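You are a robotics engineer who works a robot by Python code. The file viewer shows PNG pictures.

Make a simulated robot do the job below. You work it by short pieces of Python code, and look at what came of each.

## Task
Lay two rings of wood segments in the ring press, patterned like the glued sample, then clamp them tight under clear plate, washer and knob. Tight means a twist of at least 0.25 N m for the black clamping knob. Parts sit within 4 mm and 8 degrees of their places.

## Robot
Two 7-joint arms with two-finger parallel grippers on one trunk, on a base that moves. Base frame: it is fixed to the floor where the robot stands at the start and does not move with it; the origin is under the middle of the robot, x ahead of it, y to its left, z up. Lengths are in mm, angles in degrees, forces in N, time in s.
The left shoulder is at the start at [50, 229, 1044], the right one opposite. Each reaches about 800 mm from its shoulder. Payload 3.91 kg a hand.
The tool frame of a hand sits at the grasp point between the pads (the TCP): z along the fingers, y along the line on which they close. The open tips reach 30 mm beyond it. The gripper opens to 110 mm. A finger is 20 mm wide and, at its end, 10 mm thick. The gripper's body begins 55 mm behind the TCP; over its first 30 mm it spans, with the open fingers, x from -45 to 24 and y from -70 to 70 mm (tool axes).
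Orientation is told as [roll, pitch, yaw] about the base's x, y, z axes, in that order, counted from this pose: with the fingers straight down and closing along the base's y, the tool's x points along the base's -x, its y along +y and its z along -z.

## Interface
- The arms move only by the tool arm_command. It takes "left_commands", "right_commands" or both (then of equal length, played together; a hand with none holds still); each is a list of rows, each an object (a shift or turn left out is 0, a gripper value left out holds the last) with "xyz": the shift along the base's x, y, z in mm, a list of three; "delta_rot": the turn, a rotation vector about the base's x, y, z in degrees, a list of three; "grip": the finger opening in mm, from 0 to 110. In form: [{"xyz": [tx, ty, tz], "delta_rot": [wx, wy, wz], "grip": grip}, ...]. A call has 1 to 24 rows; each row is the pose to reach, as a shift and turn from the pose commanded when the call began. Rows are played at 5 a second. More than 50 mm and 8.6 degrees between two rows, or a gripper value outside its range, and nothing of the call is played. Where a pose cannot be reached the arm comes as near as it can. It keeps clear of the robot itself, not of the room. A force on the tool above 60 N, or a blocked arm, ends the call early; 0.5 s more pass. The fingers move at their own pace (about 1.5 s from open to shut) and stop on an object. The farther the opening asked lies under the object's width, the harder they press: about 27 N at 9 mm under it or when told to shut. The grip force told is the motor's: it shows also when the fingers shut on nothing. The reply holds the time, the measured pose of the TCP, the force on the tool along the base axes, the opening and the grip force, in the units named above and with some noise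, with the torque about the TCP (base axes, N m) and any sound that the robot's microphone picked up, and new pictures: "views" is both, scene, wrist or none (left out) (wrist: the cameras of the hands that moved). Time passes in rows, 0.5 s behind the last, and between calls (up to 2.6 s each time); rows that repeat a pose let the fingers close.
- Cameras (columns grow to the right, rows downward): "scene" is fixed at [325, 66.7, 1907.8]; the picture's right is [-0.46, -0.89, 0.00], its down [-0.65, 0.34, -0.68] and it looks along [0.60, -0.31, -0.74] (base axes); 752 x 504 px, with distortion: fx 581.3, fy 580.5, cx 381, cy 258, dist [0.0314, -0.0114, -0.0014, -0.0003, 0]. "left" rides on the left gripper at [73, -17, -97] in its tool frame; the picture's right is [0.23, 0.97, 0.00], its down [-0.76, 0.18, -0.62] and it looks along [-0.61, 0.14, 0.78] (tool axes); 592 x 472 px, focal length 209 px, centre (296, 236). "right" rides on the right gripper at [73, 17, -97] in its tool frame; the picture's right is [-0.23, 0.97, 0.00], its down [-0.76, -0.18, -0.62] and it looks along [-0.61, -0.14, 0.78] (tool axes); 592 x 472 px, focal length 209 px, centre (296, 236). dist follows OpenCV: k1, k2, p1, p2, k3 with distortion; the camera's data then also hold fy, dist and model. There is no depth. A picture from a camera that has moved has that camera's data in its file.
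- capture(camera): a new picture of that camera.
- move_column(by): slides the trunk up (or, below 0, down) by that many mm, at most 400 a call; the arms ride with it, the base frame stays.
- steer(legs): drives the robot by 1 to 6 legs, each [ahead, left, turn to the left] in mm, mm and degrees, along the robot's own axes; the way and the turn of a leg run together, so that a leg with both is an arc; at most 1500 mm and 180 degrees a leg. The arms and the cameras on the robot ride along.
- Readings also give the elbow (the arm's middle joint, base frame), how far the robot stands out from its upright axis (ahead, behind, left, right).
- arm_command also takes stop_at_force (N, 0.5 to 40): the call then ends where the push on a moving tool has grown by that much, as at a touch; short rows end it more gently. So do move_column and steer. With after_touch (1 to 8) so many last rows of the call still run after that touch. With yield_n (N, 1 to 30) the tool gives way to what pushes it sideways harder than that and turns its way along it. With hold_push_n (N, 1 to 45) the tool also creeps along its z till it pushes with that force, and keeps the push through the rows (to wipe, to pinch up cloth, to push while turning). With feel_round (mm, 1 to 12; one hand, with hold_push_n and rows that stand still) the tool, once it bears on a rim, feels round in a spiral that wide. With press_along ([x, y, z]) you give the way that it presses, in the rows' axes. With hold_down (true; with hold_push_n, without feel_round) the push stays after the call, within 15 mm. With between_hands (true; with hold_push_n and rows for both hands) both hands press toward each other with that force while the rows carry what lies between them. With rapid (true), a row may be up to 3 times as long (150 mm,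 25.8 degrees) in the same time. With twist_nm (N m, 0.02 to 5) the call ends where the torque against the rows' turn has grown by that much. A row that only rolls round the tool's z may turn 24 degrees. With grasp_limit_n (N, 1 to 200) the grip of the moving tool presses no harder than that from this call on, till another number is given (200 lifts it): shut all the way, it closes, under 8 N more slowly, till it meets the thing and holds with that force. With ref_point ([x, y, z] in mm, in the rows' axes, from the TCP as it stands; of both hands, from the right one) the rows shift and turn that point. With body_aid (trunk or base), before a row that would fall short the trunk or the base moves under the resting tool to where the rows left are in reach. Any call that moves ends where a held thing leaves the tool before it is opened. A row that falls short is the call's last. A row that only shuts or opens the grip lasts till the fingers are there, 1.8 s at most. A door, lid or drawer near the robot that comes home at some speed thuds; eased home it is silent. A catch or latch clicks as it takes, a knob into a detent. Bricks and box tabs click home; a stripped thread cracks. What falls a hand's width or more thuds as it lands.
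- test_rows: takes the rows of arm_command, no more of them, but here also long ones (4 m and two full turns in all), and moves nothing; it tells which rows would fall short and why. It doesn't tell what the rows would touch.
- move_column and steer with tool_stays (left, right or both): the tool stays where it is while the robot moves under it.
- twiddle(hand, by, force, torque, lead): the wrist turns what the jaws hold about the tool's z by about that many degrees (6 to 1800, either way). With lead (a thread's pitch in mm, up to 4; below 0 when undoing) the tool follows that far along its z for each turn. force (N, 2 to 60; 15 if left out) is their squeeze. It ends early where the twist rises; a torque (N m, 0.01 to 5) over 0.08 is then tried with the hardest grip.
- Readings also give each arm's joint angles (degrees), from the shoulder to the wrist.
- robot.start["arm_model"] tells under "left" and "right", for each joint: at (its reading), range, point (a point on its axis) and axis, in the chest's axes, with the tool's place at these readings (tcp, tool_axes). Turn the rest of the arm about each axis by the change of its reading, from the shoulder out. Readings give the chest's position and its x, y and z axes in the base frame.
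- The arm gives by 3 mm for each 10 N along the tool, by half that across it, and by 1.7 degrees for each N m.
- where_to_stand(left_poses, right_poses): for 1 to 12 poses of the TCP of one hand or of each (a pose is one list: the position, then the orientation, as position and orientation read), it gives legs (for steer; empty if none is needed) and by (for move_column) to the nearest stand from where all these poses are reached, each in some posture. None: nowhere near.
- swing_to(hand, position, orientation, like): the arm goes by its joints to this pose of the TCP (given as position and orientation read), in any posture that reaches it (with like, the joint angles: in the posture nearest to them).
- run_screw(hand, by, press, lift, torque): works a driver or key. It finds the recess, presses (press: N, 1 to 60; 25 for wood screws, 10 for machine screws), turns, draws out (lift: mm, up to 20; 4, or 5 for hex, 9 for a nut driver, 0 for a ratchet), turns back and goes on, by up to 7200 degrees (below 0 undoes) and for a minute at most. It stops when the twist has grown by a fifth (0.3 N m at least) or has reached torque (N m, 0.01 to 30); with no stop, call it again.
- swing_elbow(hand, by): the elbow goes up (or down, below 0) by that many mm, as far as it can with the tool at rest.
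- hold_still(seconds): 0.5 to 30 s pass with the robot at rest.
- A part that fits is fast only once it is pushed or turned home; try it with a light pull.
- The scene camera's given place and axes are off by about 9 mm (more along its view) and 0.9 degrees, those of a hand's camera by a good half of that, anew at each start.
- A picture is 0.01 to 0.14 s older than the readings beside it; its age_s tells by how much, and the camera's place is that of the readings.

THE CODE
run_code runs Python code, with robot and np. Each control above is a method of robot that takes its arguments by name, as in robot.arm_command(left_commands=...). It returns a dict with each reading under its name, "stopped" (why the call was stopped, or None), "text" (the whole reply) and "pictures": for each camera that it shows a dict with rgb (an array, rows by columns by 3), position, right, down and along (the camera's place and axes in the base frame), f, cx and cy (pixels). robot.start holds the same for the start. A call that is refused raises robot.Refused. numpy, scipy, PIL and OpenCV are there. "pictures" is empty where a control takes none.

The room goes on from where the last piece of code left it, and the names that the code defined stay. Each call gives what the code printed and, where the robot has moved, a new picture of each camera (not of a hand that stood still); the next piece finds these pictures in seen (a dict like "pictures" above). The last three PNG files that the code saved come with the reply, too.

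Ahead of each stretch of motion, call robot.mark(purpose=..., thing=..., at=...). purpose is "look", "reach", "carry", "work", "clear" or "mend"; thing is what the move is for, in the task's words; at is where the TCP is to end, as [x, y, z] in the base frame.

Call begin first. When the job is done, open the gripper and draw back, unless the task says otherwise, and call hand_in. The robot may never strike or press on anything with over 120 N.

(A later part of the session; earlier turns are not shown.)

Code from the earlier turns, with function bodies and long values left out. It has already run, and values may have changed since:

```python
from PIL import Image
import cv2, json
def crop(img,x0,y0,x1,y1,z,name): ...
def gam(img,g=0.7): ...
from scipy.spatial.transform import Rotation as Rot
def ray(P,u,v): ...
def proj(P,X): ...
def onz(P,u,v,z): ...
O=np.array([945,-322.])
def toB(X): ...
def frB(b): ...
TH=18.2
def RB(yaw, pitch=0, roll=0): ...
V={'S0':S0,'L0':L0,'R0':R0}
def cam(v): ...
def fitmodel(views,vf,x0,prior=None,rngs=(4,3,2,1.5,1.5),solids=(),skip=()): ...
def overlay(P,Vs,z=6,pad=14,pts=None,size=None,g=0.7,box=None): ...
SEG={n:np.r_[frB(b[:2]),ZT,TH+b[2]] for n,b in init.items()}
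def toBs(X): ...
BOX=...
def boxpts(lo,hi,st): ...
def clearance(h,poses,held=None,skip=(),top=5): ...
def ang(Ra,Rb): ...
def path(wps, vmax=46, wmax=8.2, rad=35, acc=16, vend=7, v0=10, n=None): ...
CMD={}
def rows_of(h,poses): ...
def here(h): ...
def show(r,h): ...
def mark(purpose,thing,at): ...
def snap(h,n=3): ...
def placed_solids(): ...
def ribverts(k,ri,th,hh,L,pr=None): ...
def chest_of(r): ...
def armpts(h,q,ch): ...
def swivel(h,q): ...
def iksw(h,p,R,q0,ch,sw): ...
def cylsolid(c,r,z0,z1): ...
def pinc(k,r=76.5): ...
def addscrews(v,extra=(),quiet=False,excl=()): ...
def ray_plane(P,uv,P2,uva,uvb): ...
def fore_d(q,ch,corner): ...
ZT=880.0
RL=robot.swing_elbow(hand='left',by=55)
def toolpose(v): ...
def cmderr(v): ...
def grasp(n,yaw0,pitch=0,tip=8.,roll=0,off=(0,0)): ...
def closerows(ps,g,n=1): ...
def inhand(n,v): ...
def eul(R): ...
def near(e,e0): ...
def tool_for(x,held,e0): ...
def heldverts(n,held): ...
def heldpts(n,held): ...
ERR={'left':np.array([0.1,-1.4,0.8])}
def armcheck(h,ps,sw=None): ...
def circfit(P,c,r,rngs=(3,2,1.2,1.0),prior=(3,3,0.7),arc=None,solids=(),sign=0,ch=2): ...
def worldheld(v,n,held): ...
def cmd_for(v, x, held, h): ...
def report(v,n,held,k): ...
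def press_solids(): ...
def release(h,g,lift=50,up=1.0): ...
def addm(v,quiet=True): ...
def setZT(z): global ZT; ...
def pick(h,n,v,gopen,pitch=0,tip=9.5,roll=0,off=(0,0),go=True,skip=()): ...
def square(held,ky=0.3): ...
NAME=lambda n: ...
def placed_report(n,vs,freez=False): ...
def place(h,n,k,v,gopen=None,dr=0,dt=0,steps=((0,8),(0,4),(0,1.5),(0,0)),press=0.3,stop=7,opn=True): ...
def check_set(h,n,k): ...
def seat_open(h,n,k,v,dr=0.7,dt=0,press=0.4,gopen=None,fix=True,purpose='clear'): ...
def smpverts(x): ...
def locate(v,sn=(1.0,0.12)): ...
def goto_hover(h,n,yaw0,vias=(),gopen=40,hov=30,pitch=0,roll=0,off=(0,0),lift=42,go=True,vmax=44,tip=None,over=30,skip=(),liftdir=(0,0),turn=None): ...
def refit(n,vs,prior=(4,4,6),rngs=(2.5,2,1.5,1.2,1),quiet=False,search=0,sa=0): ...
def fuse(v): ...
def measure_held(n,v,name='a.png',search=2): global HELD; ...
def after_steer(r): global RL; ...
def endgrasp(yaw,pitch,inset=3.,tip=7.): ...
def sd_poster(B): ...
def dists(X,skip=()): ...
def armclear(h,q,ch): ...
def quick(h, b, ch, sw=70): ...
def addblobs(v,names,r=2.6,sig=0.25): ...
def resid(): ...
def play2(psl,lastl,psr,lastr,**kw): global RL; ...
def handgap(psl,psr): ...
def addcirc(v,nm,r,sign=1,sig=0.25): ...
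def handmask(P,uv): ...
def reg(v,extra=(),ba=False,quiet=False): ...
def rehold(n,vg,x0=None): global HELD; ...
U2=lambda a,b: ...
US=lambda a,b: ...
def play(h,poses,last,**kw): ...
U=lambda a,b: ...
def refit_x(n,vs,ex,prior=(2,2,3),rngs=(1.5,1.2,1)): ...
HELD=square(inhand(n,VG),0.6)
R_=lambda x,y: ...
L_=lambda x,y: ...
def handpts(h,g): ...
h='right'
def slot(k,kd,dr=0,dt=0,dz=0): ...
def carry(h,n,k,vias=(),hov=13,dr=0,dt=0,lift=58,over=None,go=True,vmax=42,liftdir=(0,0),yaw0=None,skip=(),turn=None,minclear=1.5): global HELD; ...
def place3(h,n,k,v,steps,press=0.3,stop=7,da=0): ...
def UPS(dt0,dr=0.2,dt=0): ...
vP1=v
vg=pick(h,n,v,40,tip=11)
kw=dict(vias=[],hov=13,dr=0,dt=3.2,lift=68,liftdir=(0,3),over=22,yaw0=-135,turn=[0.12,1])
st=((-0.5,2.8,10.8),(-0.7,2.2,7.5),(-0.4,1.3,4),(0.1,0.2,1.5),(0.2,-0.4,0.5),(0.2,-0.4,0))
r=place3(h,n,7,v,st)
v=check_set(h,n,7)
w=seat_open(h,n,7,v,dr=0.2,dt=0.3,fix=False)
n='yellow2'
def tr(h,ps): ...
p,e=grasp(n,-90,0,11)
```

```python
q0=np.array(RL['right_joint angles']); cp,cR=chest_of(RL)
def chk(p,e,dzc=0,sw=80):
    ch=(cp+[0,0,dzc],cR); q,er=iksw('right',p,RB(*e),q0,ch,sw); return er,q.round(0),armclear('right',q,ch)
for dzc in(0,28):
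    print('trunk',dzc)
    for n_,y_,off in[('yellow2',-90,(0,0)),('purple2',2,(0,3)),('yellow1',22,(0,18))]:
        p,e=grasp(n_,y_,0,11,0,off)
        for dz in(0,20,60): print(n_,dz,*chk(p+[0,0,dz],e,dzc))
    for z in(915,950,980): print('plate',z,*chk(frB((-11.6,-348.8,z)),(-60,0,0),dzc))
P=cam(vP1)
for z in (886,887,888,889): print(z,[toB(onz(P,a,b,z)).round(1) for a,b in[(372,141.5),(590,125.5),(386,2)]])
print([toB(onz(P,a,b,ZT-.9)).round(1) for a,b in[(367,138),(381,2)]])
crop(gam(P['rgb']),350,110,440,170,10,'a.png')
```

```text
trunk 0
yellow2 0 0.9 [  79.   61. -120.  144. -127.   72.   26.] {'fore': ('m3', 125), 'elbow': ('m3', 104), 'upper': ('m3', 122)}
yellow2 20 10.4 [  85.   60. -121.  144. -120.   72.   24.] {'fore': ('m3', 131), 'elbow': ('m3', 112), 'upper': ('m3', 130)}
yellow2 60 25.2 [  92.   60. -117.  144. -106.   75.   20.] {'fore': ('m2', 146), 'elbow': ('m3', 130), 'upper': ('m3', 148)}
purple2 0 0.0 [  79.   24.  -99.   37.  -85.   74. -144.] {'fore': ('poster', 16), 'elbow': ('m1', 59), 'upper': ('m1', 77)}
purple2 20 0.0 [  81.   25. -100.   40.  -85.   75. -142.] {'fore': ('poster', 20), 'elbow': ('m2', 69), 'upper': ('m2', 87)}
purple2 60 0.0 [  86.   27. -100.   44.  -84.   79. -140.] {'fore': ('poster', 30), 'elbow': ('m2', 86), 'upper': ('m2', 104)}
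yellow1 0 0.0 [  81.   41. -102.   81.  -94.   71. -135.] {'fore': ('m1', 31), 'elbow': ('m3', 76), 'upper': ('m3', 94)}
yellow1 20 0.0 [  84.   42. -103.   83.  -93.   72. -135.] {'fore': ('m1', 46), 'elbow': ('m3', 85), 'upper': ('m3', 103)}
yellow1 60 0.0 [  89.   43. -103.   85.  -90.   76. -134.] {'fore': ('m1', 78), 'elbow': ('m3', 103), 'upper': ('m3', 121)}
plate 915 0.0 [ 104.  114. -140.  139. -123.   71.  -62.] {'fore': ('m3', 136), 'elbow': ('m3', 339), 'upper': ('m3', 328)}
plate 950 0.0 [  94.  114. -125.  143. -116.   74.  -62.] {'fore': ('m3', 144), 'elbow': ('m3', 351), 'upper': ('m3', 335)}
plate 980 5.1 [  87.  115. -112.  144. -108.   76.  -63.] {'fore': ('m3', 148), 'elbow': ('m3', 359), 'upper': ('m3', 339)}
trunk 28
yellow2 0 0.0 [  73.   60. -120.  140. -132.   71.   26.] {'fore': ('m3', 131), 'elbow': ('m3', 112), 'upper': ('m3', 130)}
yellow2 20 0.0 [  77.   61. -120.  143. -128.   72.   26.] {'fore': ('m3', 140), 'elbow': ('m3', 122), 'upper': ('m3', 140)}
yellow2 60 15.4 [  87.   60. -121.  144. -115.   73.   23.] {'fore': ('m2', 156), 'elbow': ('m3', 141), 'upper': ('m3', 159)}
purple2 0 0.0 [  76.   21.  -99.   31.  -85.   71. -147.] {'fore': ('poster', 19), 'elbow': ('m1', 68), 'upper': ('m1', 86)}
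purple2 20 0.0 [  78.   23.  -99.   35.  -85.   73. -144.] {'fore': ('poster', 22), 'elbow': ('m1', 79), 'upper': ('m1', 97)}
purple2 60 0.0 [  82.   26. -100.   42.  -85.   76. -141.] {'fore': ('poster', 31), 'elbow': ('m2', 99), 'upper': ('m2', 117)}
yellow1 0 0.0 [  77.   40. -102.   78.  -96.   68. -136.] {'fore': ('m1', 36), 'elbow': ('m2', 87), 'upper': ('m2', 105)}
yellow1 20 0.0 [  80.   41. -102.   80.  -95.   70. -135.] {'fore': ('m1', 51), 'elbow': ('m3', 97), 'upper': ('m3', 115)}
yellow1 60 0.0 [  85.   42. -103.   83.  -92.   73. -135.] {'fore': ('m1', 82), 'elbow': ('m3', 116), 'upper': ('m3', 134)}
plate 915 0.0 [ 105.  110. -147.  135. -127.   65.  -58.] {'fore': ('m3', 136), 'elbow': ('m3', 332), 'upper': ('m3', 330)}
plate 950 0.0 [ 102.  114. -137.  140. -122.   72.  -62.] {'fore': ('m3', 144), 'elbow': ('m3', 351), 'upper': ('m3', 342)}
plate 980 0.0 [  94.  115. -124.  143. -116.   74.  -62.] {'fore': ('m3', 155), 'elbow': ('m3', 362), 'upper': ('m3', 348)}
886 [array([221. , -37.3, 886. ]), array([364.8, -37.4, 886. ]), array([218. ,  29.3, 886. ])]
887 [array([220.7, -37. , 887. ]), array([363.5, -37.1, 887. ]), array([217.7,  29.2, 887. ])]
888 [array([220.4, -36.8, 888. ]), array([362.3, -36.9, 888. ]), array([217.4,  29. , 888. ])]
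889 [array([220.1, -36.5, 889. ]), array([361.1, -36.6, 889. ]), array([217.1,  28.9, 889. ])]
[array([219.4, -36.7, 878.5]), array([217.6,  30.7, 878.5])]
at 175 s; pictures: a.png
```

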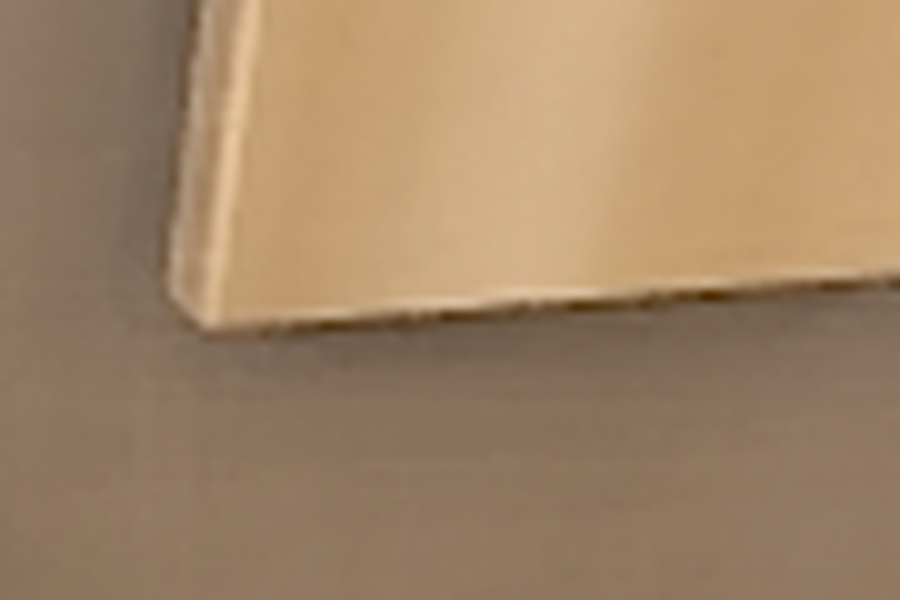

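```python
BOX['board']=((216,-38,800),(377,394,888.5))
p,e=grasp('yellow2',-90,0,11); mark('reach',NAME('yellow2'),p)
z0=RL['chest position'][2]; zr=RL['right_position'][2]; zl=RL['left_position'][2]
r=robot.move_column(by=26); RL=r; print(r['text'][:900])
dzc=r['chest position'][2]-z0; print(dzc,r['right_position'][2]-zr,r['left_position'][2]-zl)
for hh in('left','right'): CMD[hh]['p']=CMD[hh]['p']+[0,0,26]
vv=snap('right'); reg(vv)
```

```text
t: 175.5
left_position: [840.5, -103.7, 1106.6]
left_orientation: [0.2, -0.2, 28.4]
left_ft_force: [0.3, -0.3, -1.2]
left_torque: [0.0, -0.01, 0.0]
left_opening: 32.6
left_gripper_force: 0.1
left_joint angles: [102.9, 42.8, -102.1, 110.8, 97.5, -83.6, 51.3]
left_elbow: [557.8, -5.6, 1328.7]
right_position: [1029.0, -339.3, 983.0]
right_orientation: [0.0, -0.4, -116.8]
right_ft_force: [-0.9, 0.3, -0.6]
right_torque: [0.0, 0.0, -0.03]
right_opening: 35.1
right_gripper_force: 0.0
right_joint angles: [76.2, 40.9, -93.3, 111.9, -104.0, 82.8, 52.8]
right_elbow: [1142.2, -612.5, 1218.7]
trunk travel left (down, up): [-500.0, 3.0]
robot x, y, heading: [647.2, -513.4, 43.7]
stands out: [498.0, 295.0, 489.0, 476.0]
chest position: [646.1, -511.9, 1276.7]
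chest axes: [[0.7232, 0.6907, -0.0002], [-0.6907, 0.7232, 0.0], [0.0001, 0.0002, 1.0]]
23.5 24.5 26.699999999999818
view R41
R41 ['h0', 'h1', 'h2', 'h7', 'm1', 'm2'] (array([0.29, 0.33, 0.17]), 0.38) cmderr [ 0.58  0.73 -1.62] [-0.43 -0.07  0.01]
at 175 s; pictures: scene, right, left
```

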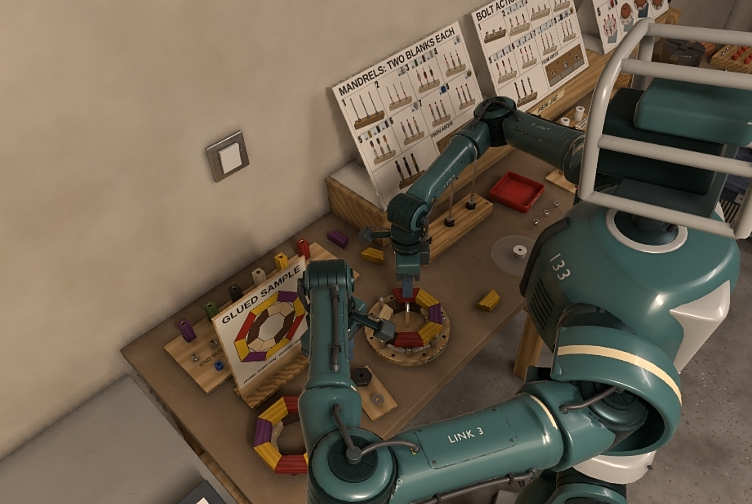

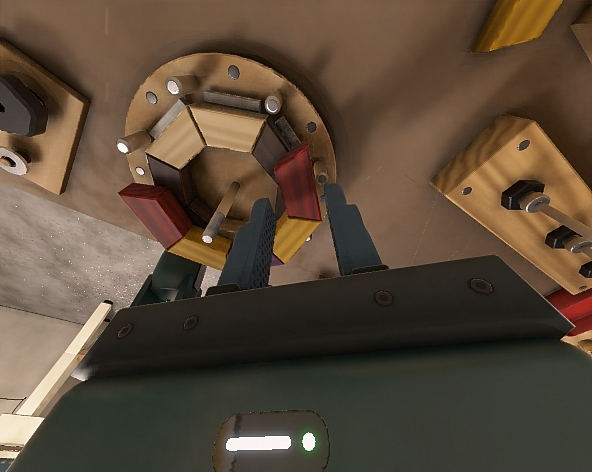

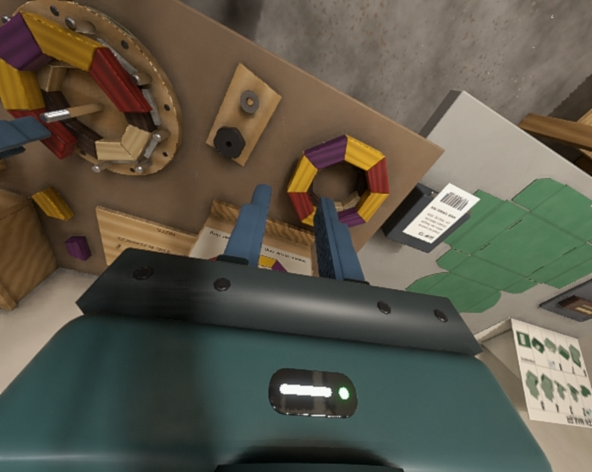

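```python
n='yellow2'; p,e=grasp(n,-90,0,11); pe=p-ERR[h]; p0,e0,g=here(h)
dv=lambda u,v_,z:np.r_[frB((u,v_))-O,z]
wps=[here(h),(frB((25,-112,984)),e0+(e-e0)*0.55,40,45),(pe+dv(8,30,36),e,40,20),(pe+dv(0,6,16),e,40)]
ps,last=path(wps,vmax=42); ps=[(a,b,40) for a,b,c in ps]
print(len(ps),clearance(h,[(a+ERR[h],b,c) for a,b,c in ps]),armcheck(h,ps)); t=tr(h,ps); print(t)
if 'every row' in t:
    play(h,ps,last); v=snap(h); reg(v); print(toB(SEG[n][:3]),SEG[n][3]-TH)
    im=refit(n,[v],search=3); Image.fromarray(im).save('a.png')
```

```text
10 [('yellow2', (9.9, 9)), ('yellow3', (15.2, 3)), ('purple1', (16.5, 3)), ('red1', (18.0, 1)), ('rod', (19.7, 0))] ('arm', {'fore': ('m1', 97), 'elbow': ('m3', 82), 'upper': ('m3', 100)}, 'ikerr', 0, 'q end', array([  57.,   63.,  -98.,  143., -129.,   81.,   19.]), 'sw', 91)
every row is in reach
t 177.9 stop None B [ -52.4 -175.2  935.9] d [-0.3 -0.4 -1. ] rpy [  0.2  -0.1 -89.4] F [0.0, -0.4, 0.0] open 39.8 gf 0.1 q [66.5, 61.5, -108.9, 142.5, -129.3, 76.7, 22.8] elbow [  48.5 -443.6 1204. ] chest z 1279.5
   >> right joints allow a turn about the tool's z of: [160.0, -210.0]
view R42
R42 [] None cmderr [-0.22  0.45 -0.83] [-0.12 -0.19 -0.03]
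[ -52.7 -179.7  879.4] 0.5516911549183945
coarse (np.float64(0.0), np.float64(0.0), np.float64(0.0))
yellow2 [ -52.43 -180.17] 0.5 moved [ 0.38 -0.33 -0.05] sd [0.1  0.14 0.27] (29, 0.27)
at 178 s; pictures: scene, right, a.png
```

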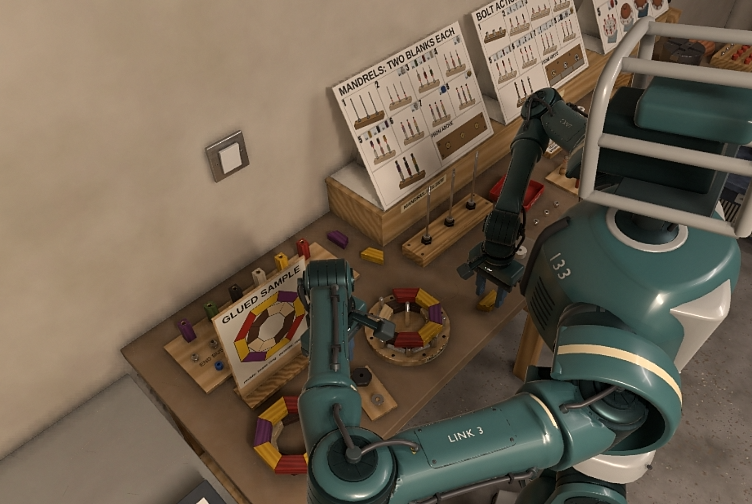

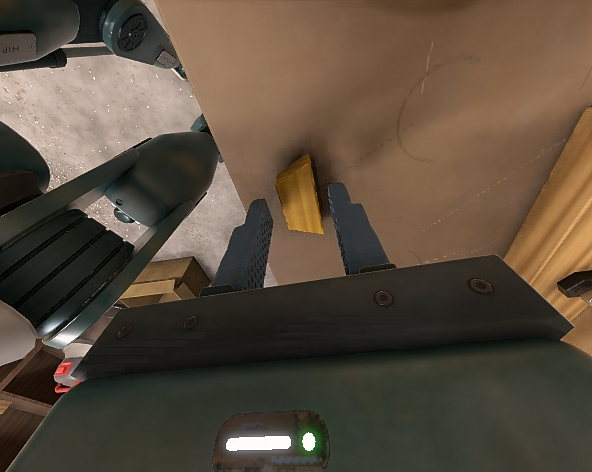

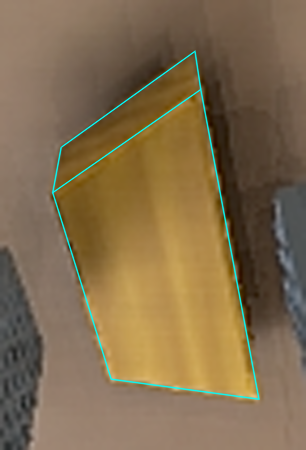

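```python
vg=pick(h,n,v,40,tip=11); measure_held(n,vg)
kw=dict(vias=[(40,-128,994)],hov=13,dr=0,dt=3.2,lift=24,liftdir=(10,6),over=26)
v=carry(h,n,0,**kw)
if v: placed_report('red1',[v]); placed_report('red2',[v])
```

```text
3 [('yellow2', (7.2, 2)), ('bench', (8.7, 2)), ('pins', (83.0, 2)), ('purple1', (85.1, 0)), ('press', (85.3, 0))] ('arm', {'fore': ('m3', 132), 'elbow': ('m3', 113), 'upper': ('m3', 131)}, 'ikerr', 0, 'q end', array([  62.,   63., -108.,  141., -132.,   75.,   21.]), 'sw', 86)
t 179.7 stop None B [ -52.1 -179.9  919.6] d [ 0.   0.8 -1.3] rpy [  0.1  -0.1 -89.7] F [-0.3, -0.4, 0.1] open 24.9 gf 26.6 q [66.0, 61.7, -112.1, 140.7, -132.2, 74.0, 22.7] elbow [  44.2 -445.9 1205.6] chest z 1279.9
   >> right joints allow a turn about the tool's z of: [160.0, -210.0]
view R43
R43 [] None cmderr [-0.1   0.88 -0.77] [ 0.04 -0.16 -0.08]
coarse (np.float64(0.0), np.float64(1.0), np.float64(0.0))
yellow2 [ -52.62 -179.37] -0.16 moved [-0.74 -0.41 -0.66] sd [0.18 0.12 0.45] (21, 0.14)
held [ 0.43 -0.55 40.76] rot [  90.61   -0.16 -179.99]
10 to yaw [-89.9   0.    0. ] [('red1', (3.3, 9)), ('pins', (6.6, 9)), ('light2', (15.3, 9)), ('dark4', (15.3, 9)), ('yellow3', (17.1, 4))] ('arm', {'fore': ('m1', 103), 'elbow': ('m2', 96), 'upper': ('m2', 114)}, 'ikerr', 0, 'q end', array([  83.,   32., -102.,  101., -100.,   75.,    7.]), 'sw', 84)
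t 182.0 stop None B [ 94.2   1.5 970.4] d [ 0.7  0.4 -1.2] rpy [  0.2  -0.1 -90.1] F [0.6, -0.6, 0.7] open 24.9 gf 26.9 q [78.2, 32.5, -97.0, 101.0, -102.7, 79.0, 5.9] elbow [ 102.8 -292.3 1224.7] chest z 1279.1
   >> right joints allow a turn about the tool's z of: [170.0, -180.0]
view R44
R44 ['h1', 'h2'] (array([0.36, 0.36, 0.53]), 0.03) cmderr [1.09 0.4  0.11] [ 0.03 -0.27 -0.23]
yellow2 dr,dt,dz [ 2.02  2.03 13.61] rot [-0.05 -0.27 -0.23] cmderr [1.09 0.4  0.11]
red1 slot 7 dr,dt,dz,da [-0.23 -0.19  0.   -0.09] sd [0.36 0.68 0.01 0.52] (15, 0.04)
red2 slot 3 dr,dt,dz,da [-0.5   0.16  0.    0.33] sd [0.07 0.11 0.01 0.21] (41, 0.14)
at 182 s; pictures: scene, right, a.png
```

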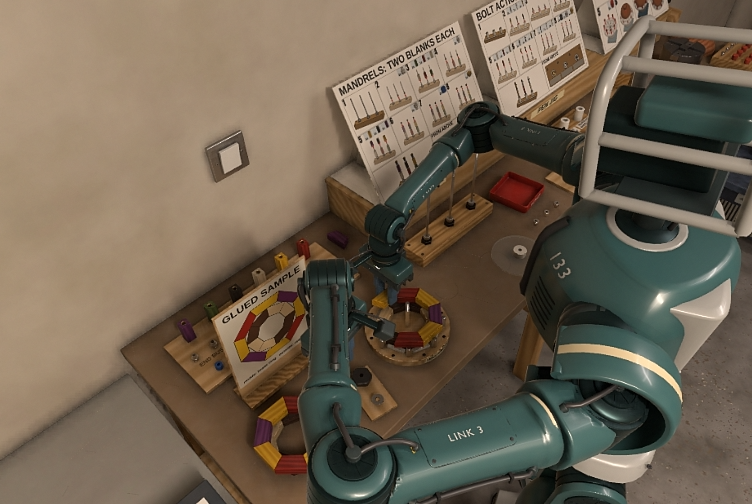

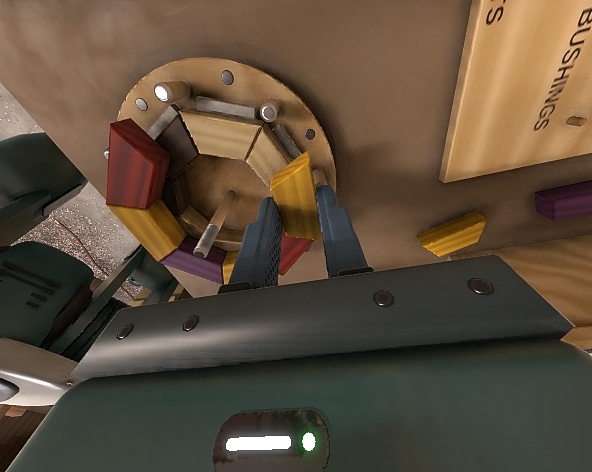

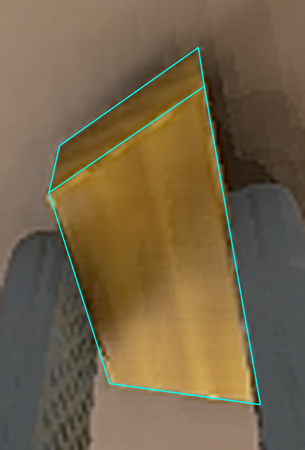

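```python
st=((-0.5,2.4,11.3),(-0.7,2.0,7.5),(-0.4,1.2,4),(0.1,0.2,1.5),(0.2,-0.4,0.5),(0.2,-0.4,0))
r=place3(h,n,0,v,st); print(r['stopped'])
v=check_set(h,n,0)
crop(gam(V[v]['rgb']),80,40,370,300,4,'a.png')
```

```text
t 183.4 stop None B [ 91.2  -1.2 958. ] d [-0.6 -0.2  0.3] rpy [  0.   -0.3 -89.6] F [0.1, -0.6, 2.7] open 24.9 gf 27.4 q [76.9, 32.3, -97.7, 100.4, -103.7, 78.0, 5.4] elbow [ 102.  -291.7 1219.1] chest z 1279.1
   >> right joints allow a turn about the tool's z of: [170.0, -180.0]
None
view R45
R45 ['h0', 'h1', 'h2'] (array([0.31, 0.32, 0.29]), 0.13) cmderr [-0.1   0.81 -0.01] [-0.24 -0.27  0.08]
yellow2 dr,dt,dz [-0.87  0.17 -0.43] rot [-0.26  0.08  0.31] cmderr [-0.1   0.81 -0.01]
at 183 s; pictures: scene, right, a.png
```

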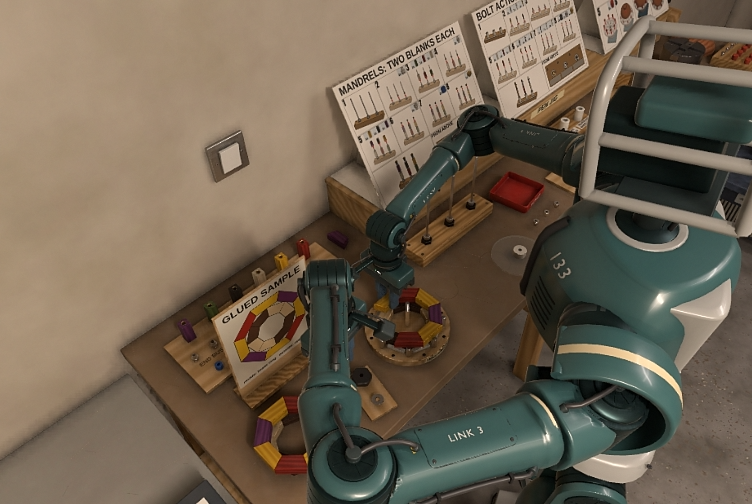

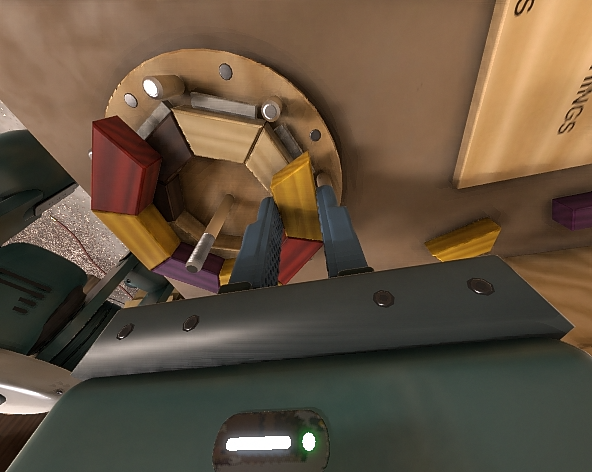

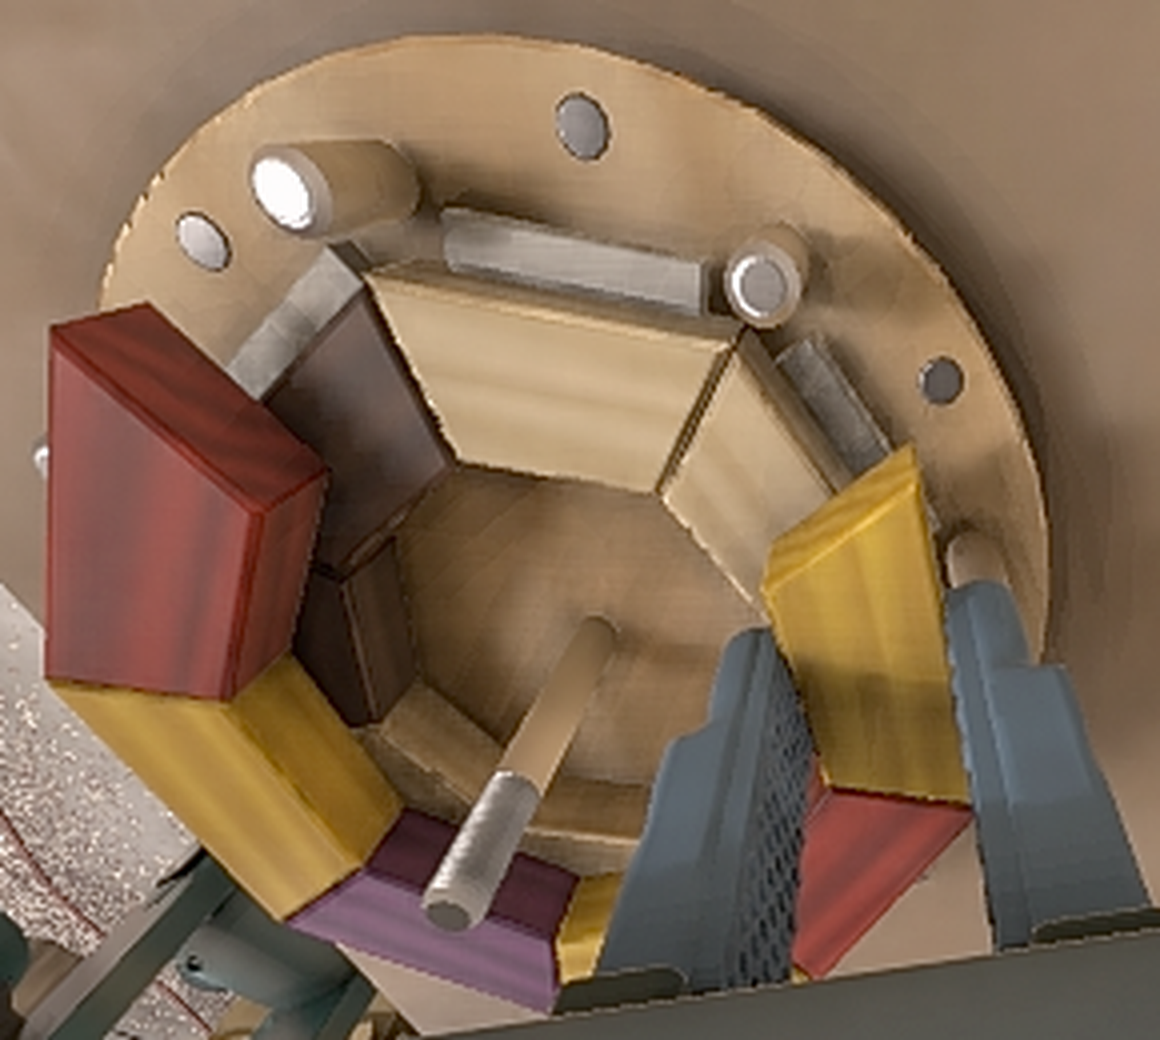

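```python
w=seat_open(h,n,0,v,dr=0.1,dt=-0.2,press=0.1,fix=True); placed_report(n,[w])
n='purple2'; p,e=grasp(n,2,0,11,0,(0,2)); q0=np.array(RL['right_joint angles']); cp,cR=chest_of(RL)
print('sw now',swivel('right',q0))
for sw in(50,65,80,95,110):
    ch=(cp,cR); q,er=iksw('right',p,RB(*e),q0,ch,sw); print(sw,er,q.round(0),armclear('right',q,ch),toBs(armpts('right',q,ch))[[3,5]].round(0).tolist())
goto_hover(h,n,2,vias=[(200,-40,1000)],gopen=38,hov=30,over=32,lift=34,off=(0,3),go=False)
```

```text
t 184.3 stop None B [ 93.1  -1.4 956.3] d [ 0.3  0.6 -1.7] rpy [ -0.1  -0.4 -90.1] F [0.5, 0.0, -0.4] open 35.1 gf 0.0 q [76.8, 32.5, -97.7, 100.4, -103.8, 77.9, 5.7] elbow [ 103.1 -292.4 1216.8] chest z 1279.1
   >> right joints allow a turn about the tool's z of: [170.0, -180.0]
view R46
R46 ['h0', 'h1', 'h2'] (array([0.3 , 0.31, 0.28]), 0.05) cmderr [ 0.43  0.19 -1.54] [-0.46 -0.31 -0.11]
yellow2 slot 0 dr,dt,dz,da [-0.48 -0.1   0.    0.64] sd [0.07 0.1  0.01 0.25] (30, 0.08)
sw now 88.85331813301325
50 0.0 [  84.   18. -130.   32.  -55.   64. -149.] {'fore': ('poster', 21), 'elbow': ('m1', 91), 'upper': ('m1', 109)} [[103.0, -219.0, 1234.0], [341.0, -82.0, 1110.0]]
65 0.0 [  80.   21. -115.   32.  -70.   67. -147.] {'fore': ('poster', 19), 'elbow': ('m1', 80), 'upper': ('m1', 98)} [[102.0, -229.0, 1220.0], [341.0, -82.0, 1110.0]]
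80 0.0 [  76.   22.  -99.   32.  -85.   71. -146.] {'fore': ('poster', 18), 'elbow': ('m1', 67), 'upper': ('m1', 85)} [[100.0, -235.0, 1204.0], [341.0, -82.0, 1110.0]]
95 0.0 [  71.   22.  -83.   32.  -99.   76. -146.] {'fore': ('poster', 17), 'elbow': ('m1', 56), 'upper': ('m1', 74)} [[95.0, -238.0, 1188.0], [341.0, -82.0, 1110.0]]
110 0.0 [  67.   21.  -67.   32. -114.   80. -147.] {'fore': ('poster', 17), 'elbow': ('m1', 46), 'upper': ('m1', 64)} [[90.0, -236.0, 1172.0], [341.0, -82.0, 1110.0]]
16 to yaw [2.4 0.  0. ] [('yellow2', (4.4, 0)), ('pins', (11.0, 0)), ('red1', (12.0, 0)), ('dark4', (20.0, 0)), ('light2', (20.1, 0))] ('arm', {'fore': ('poster', 22), 'elbow': ('m1', 75), 'upper': ('m1', 93)}, 'ikerr', 0, 'q end', array([  76.,   25.,  -90.,   38.,  -93.,   77., -143.]), 'sw', 89)
NOT RUN
at 184 s; pictures: scene, right
```

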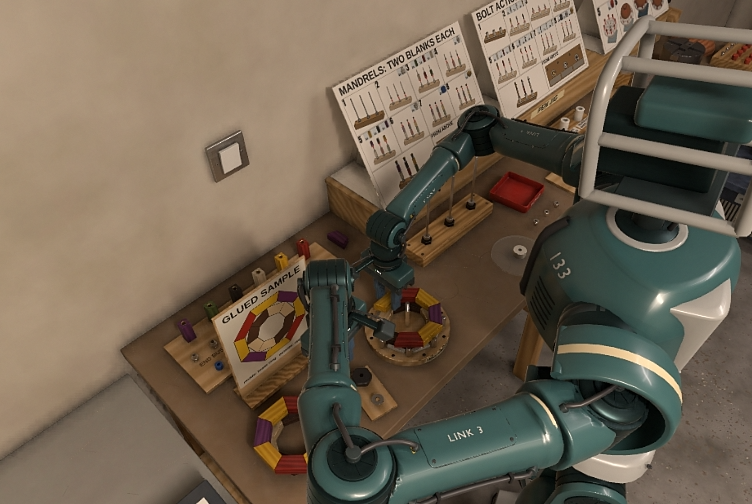

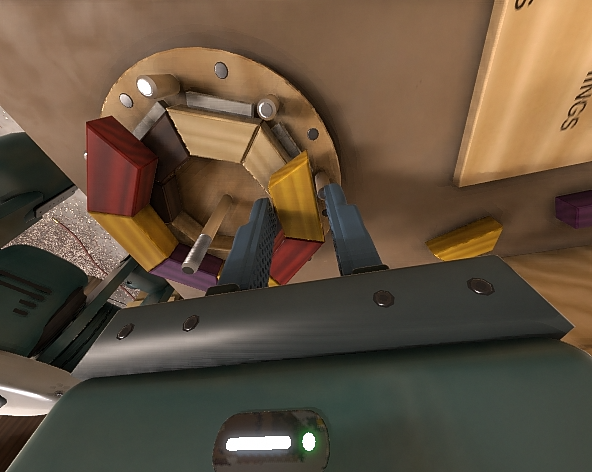

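```python
v=goto_hover(h,n,2,vias=[(200,-40,1000)],gopen=38,hov=30,over=32,lift=34,off=(0,3))
if v:
    print(toB(SEG[n][:3]),SEG[n][3]-TH)
    im=refit(n,[v],search=3); Image.fromarray(im).save('a.png')
    Image.fromarray(gam(V[v]['rgb'])).resize((1184,944),Image.LANCZOS).save('b.png')
```

```text
16 to yaw [2.4 0.  0. ] [('yellow2', (4.4, 0)), ('pins', (11.0, 0)), ('red1', (12.0, 0)), ('dark4', (20.0, 0)), ('light2', (20.1, 0))] ('arm', {'fore': ('poster', 22), 'elbow': ('m1', 75), 'upper': ('m1', 93)}, 'ikerr', 0, 'q end', array([  76.,   25.,  -90.,   38.,  -93.,   77., -143.]), 'sw', 89)
t 188.0 stop None B [342.1 -83.  951.4] d [ 0.8 -0.4  0.5] rpy [0.  0.  2.4] F [-0.4, 0.1, 0.4] open 37.9 gf 0.0 q [77.6, 24.2, -94.0, 37.1, -89.7, 75.4, -143.5] elbow [ 102.1 -246.8 1215.8] chest z 1277.1
   >> right joints allow a turn about the tool's z of: [310.0, -20.0]
view R47
R47 [] None cmderr [ 0.1   0.47 -0.32] [ 0.15 -0.04 -0.12]
[341.  -84.2 879.4] 92.35710743137
coarse (np.float64(1.0), np.float64(1.0), np.float64(0.0))
purple2 [342.13 -83.01] 92.29 moved [-0.26  0.49 -0.07] sd [0.11 0.09 0.3 ] (29, 0.09)
at 188 s; pictures: scene, right, a.png, b.png
```

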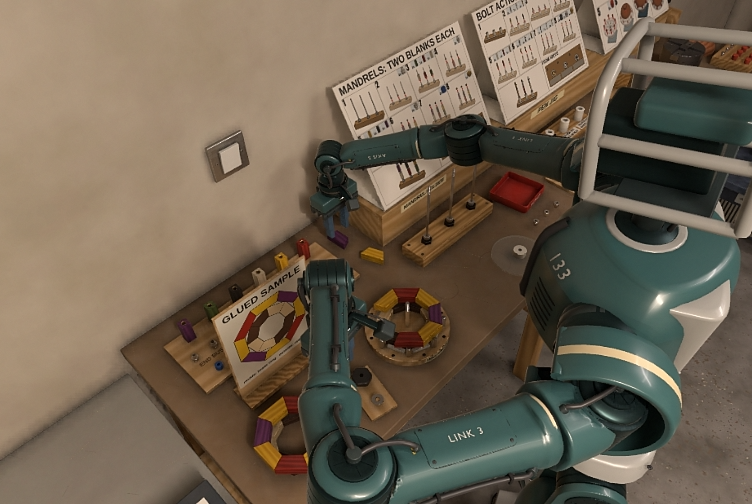

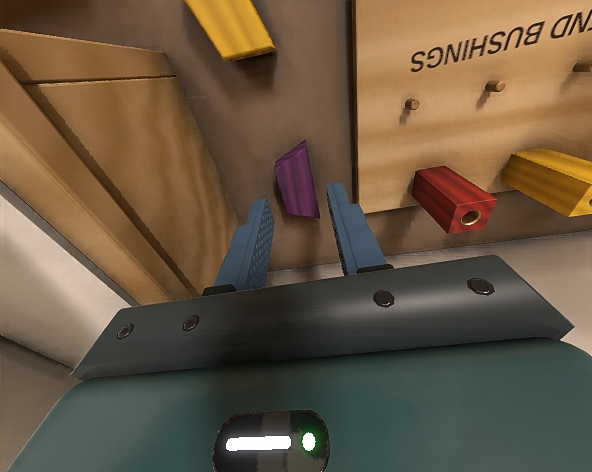

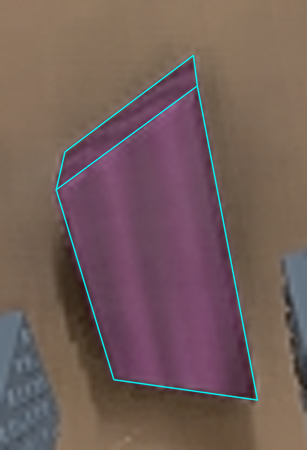

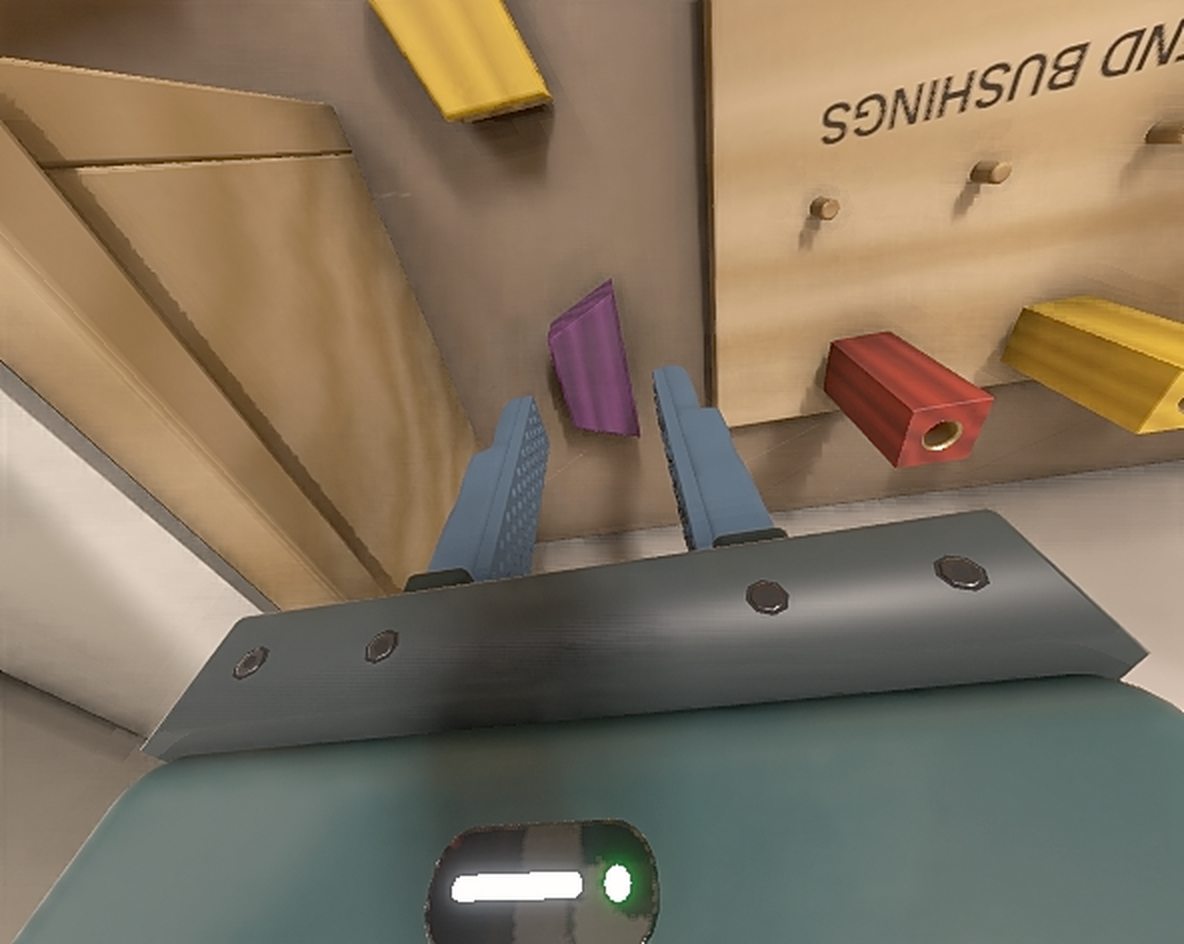

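```python
P=cam(v); vP2=v
def onv(P,a,b,vv):
    o,d=ray(P,a,b); o2=toB(o); d2=toB(o+d)-o2; return o2+d2*(vv-o2[1])/d2[1]
print('foot',[toB(onz(P,a/2,b/2,ZT-.9)).round(1) for a,b in[(333,104),(352,152),(470,440)]])
for nm,pts in[('seam',[(45,167),(400,585)]),('bevel',[(3,232),(330,598)]),('white',[(3,362),(278,607)])]:
    for vv in(-143,-145,-147): print(nm,vv,[onv(P,a/2,b/2,vv).round(1).tolist() for a,b in pts])
print([k for k in V if k[0]=='S'])
S=cam([k for k in V if k[0]=='S'][-1]); img=V[[k for k in V if k[0]=='S'][-1]]['rgb']
ln=[frB((u,-145.3,984)) for u in(246,441)]+[frB((246,-145.3,878.5)),frB((246,-300,984))]
uv=proj(S,ln); im=cv2.resize(gam(img)[150:260,310:430],None,fx=8,fy=8,interpolation=cv2.INTER_CUBIC); q=((uv-[310,150]+.5)*8).astype(int)
for j in(1,2,3): cv2.line(im,tuple(q[0]),tuple(q[j]),(0,255,255),1)
Image.fromarray(im).save('a.png')
```

```text
foot [array([ 250.1, -144.5,  878.5]), array([ 261.4, -145. ,  878.5]), array([ 370.6, -148.2,  878.5])]
seam -143 [[261.9, -143.0, 973.5], [360.0, -143.0, 969.1]]
seam -145 [[261.6, -145.0, 971.6], [362.4, -145.0, 967.0]]
seam -147 [[261.3, -147.0, 969.7], [364.8, -147.0, 965.0]]
bevel -143 [[268.1, -143.0, 984.4], [340.5, -143.0, 986.8]]
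bevel -145 [[267.9, -145.0, 982.7], [342.3, -145.0, 985.3]]
bevel -147 [[267.8, -147.0, 981.1], [344.2, -147.0, 983.8]]
white -143 [[280.1, -143.0, 995.7], [330.6, -143.0, 995.6]]
white -145 [[280.3, -145.0, 994.4], [332.2, -145.0, 994.3]]
white -147 [[280.5, -147.0, 993.1], [333.7, -147.0, 993.1]]
['S0', 'S1', 'S2']
at 188 s; pictures: a.png
```

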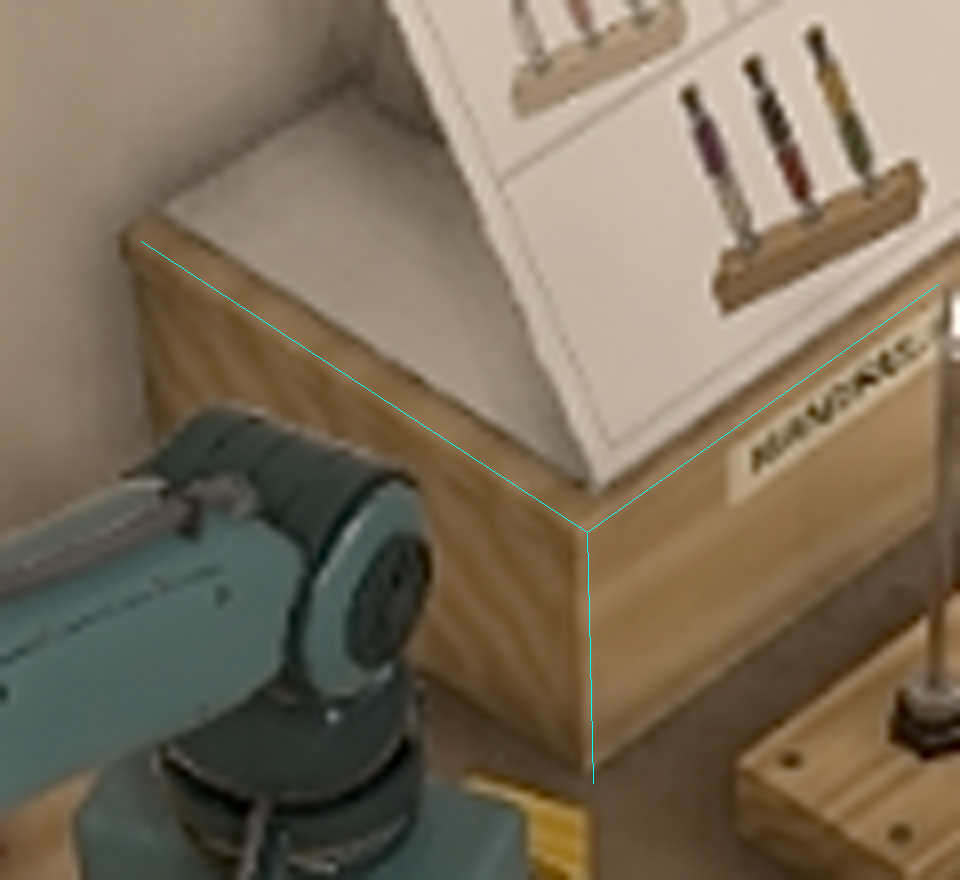

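```python
BOX['box']=((247,-1500,800),(445,-144.3,984.5))
vg=pick(h,n,v,39,tip=11,off=(0,2.5)); measure_held(n,vg)
kw=dict(vias=[(215,-35,998)],hov=13,dr=-0.3,dt=3.0,lift=52,liftdir=(-6,8),over=24)
ERR['right']=np.array([0.1,0.6,-0.6])
v=carry(h,n,1,**kw)
if v: placed_report('yellow2',[v]); placed_report('red2',[v])
```

```text
4 [('purple2', (4.2, 3)), ('box', (7.8, 1)), ('bench', (8.7, 3)), ('board', (12.6, 3)), ('poster', (20.6, 0))] ('arm', {'fore': ('poster', 19), 'elbow': ('m1', 62), 'upper': ('m1', 80)}, 'ikerr', 0, 'q end', array([  75.,   21.,  -94.,   31.,  -90.,   73., -147.]), 'sw', 85)
t 190.1 stop None B [343.2 -80.5 920.1] d [ 1.2  0.8 -0.3] rpy [0.  0.1 2.4] F [1.0, -0.3, 0.2] open 25.3 gf 26.7 q [74.5, 20.4, -93.7, 29.6, -89.4, 72.8, -147.2] elbow [  98.4 -228.3 1197. ] chest z 1277.1
   >> right joints allow a turn about the tool's z of: [320.0, -20.0]
view R48
R48 [] None cmderr [ 0.34  1.07 -0.23] [ 0.08  0.01 -0.06]
coarse (np.float64(1.0), np.float64(-2.0), np.float64(0.0))
purple2 [342.59 -81.31] 93.18 moved [-0.04  0.94  0.89] sd [0.18 0.28 0.7 ] (21, 0.19)
held [-0.08 -1.35 40.78] rot [  89.17   -0.08 -179.98]
12 to yaw [-44.9   0.   -0. ] [('yellow2', (2.9, 11)), ('pins', (6.6, 11)), ('box', (9.4, 0)), ('light1', (15.2, 11)), ('light2', (15.3, 11))] ('arm', {'fore': ('poster', 21), 'elbow': ('m1', 67), 'upper': ('m1', 85)}, 'ikerr', 0, 'q end', array([  83.,   24., -102.,   97.,  -99.,   76.,  -35.]), 'sw', 85)
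t 193.0 stop None B [ 72.6  43.6 969.5] d [-0.6  0.3 -2.3] rpy [  0.1  -0.1 -44.7] F [0.8, 0.4, -1.2] open 25.3 gf 27.2 q [79.6, 24.4, -98.6, 97.1, -101.4, 78.5, -35.2] elbow [ 102.4 -246.1 1224.5] chest z 1279.8
   >> right joints allow a turn about the tool's z of: [210.0, -130.0]
view R49
R49 ['h1', 'h2', 'h3'] (array([0.36, 0.33, 0.31]), 0.07) cmderr [-0.74  0.85 -0.94] [ 0.12 -0.04  0.15]
purple2 dr,dt,dz [-0.37  3.87 12.66] rot [ 0.02 -0.12  0.15] cmderr [-0.74  0.85 -0.94]
yellow2 slot 0 dr,dt,dz,da [-0.65  1.14 -0.   -0.91] sd [0.25 0.6  0.01 0.49] (19, 0.08)
red2 slot 3 dr,dt,dz,da [-0.09  0.45  0.    0.13] sd [0.06 0.09 0.01 0.15] (40, 0.13)
at 193 s; pictures: scene, right, a.png
```

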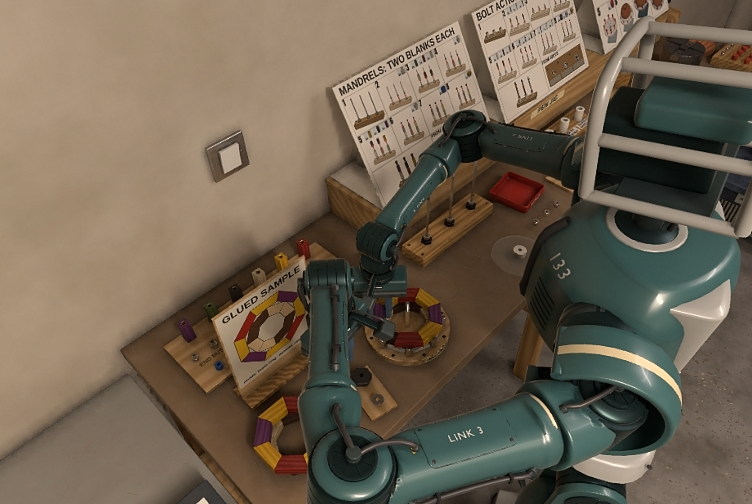

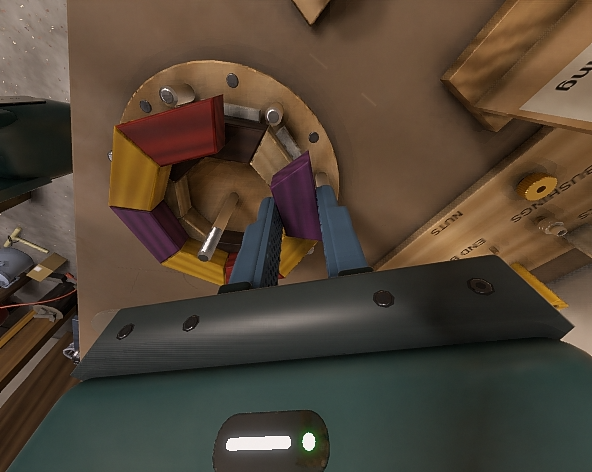

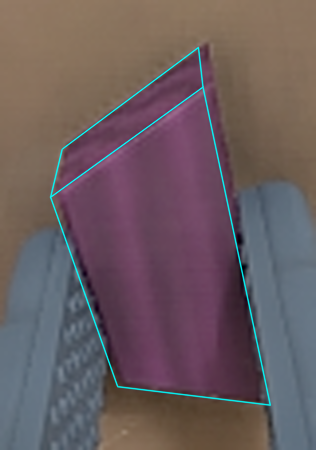

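```python
def refit_held(n,v,y0=-0.3):
    global HELD
    p,R=toolpose(v); c0=HELD[0].copy(); c0[1]=y0; R0=HELD[1]
    def model(x):
        return worldheld(v,n,(c0+[x[0],x[1],0],Rot.from_euler('z',x[2],degrees=True).as_matrix()@R0))
    x,sd,q=fitmodel([cam(v)],model,np.zeros(3),prior=[1.5,0.6,0.6],rngs=(2,1.5,1.2,1),solids=[])
    print(x,sd,q); HELD=(c0+[x[0],x[1]*0.6,0],R0); print(HELD[0])
    return overlay(cam(v),[worldheld(v,n,HELD)],size=500,pad=12)
Image.fromarray(refit_held(n,v)).save('a.png'); report(v,n,HELD,1)
```

```text
[ 0.5 -0.2  0.5] [0.1 0.2 0.4] (21, 0.11)
[ 0.4 -0.4 40.8]
purple2 dr,dt,dz [ 0.01  4.34 12.66] rot [ 0.02 -0.12  0.15] cmderr [-0.74  0.85 -0.94]
at 193 s; pictures: a.png
```

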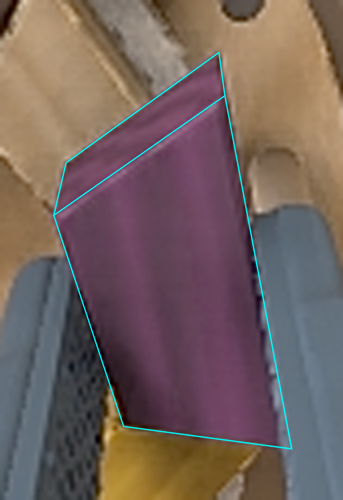

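```python
st=((-0.5,3.0,10),(-0.6,2.2,6.5),(-0.2,1.2,3.5),(0.3,0.1,1.5),(0.4,-0.7,0.6),(0.4,-0.7,0))
r=place3(h,n,1,v,st); print(r['stopped'])
v=check_set(h,n,1)
crop(gam(V[v]['rgb']),80,40,370,300,4,'a.png')
```

```text
t 194.5 stop None B [ 76.8  41.1 960.3] d [-0.5  1.1  1.5] rpy [  0.   -0.1 -45.2] F [-0.1, 0.2, 0.1] open 25.3 gf 27.3 q [78.5, 24.7, -99.2, 96.2, -102.4, 77.3, -35.6] elbow [ 101.6 -251.3 1218.1] chest z 1279.8
   >> right joints allow a turn about the tool's z of: [210.0, -130.0]
None
view R50
R50 ['h1', 'h2', 'h3'] (array([0.33, 0.32, 0.32]), 0.27) cmderr [-0.86  0.62 -0.15] [ 0.21 -0.11 -0.19]
purple2 dr,dt,dz [ 0.23 -0.71  0.49] rot [-0.02 -0.12 -0.34] cmderr [-0.86  0.62 -0.15]
at 195 s; pictures: scene, right, a.png
```

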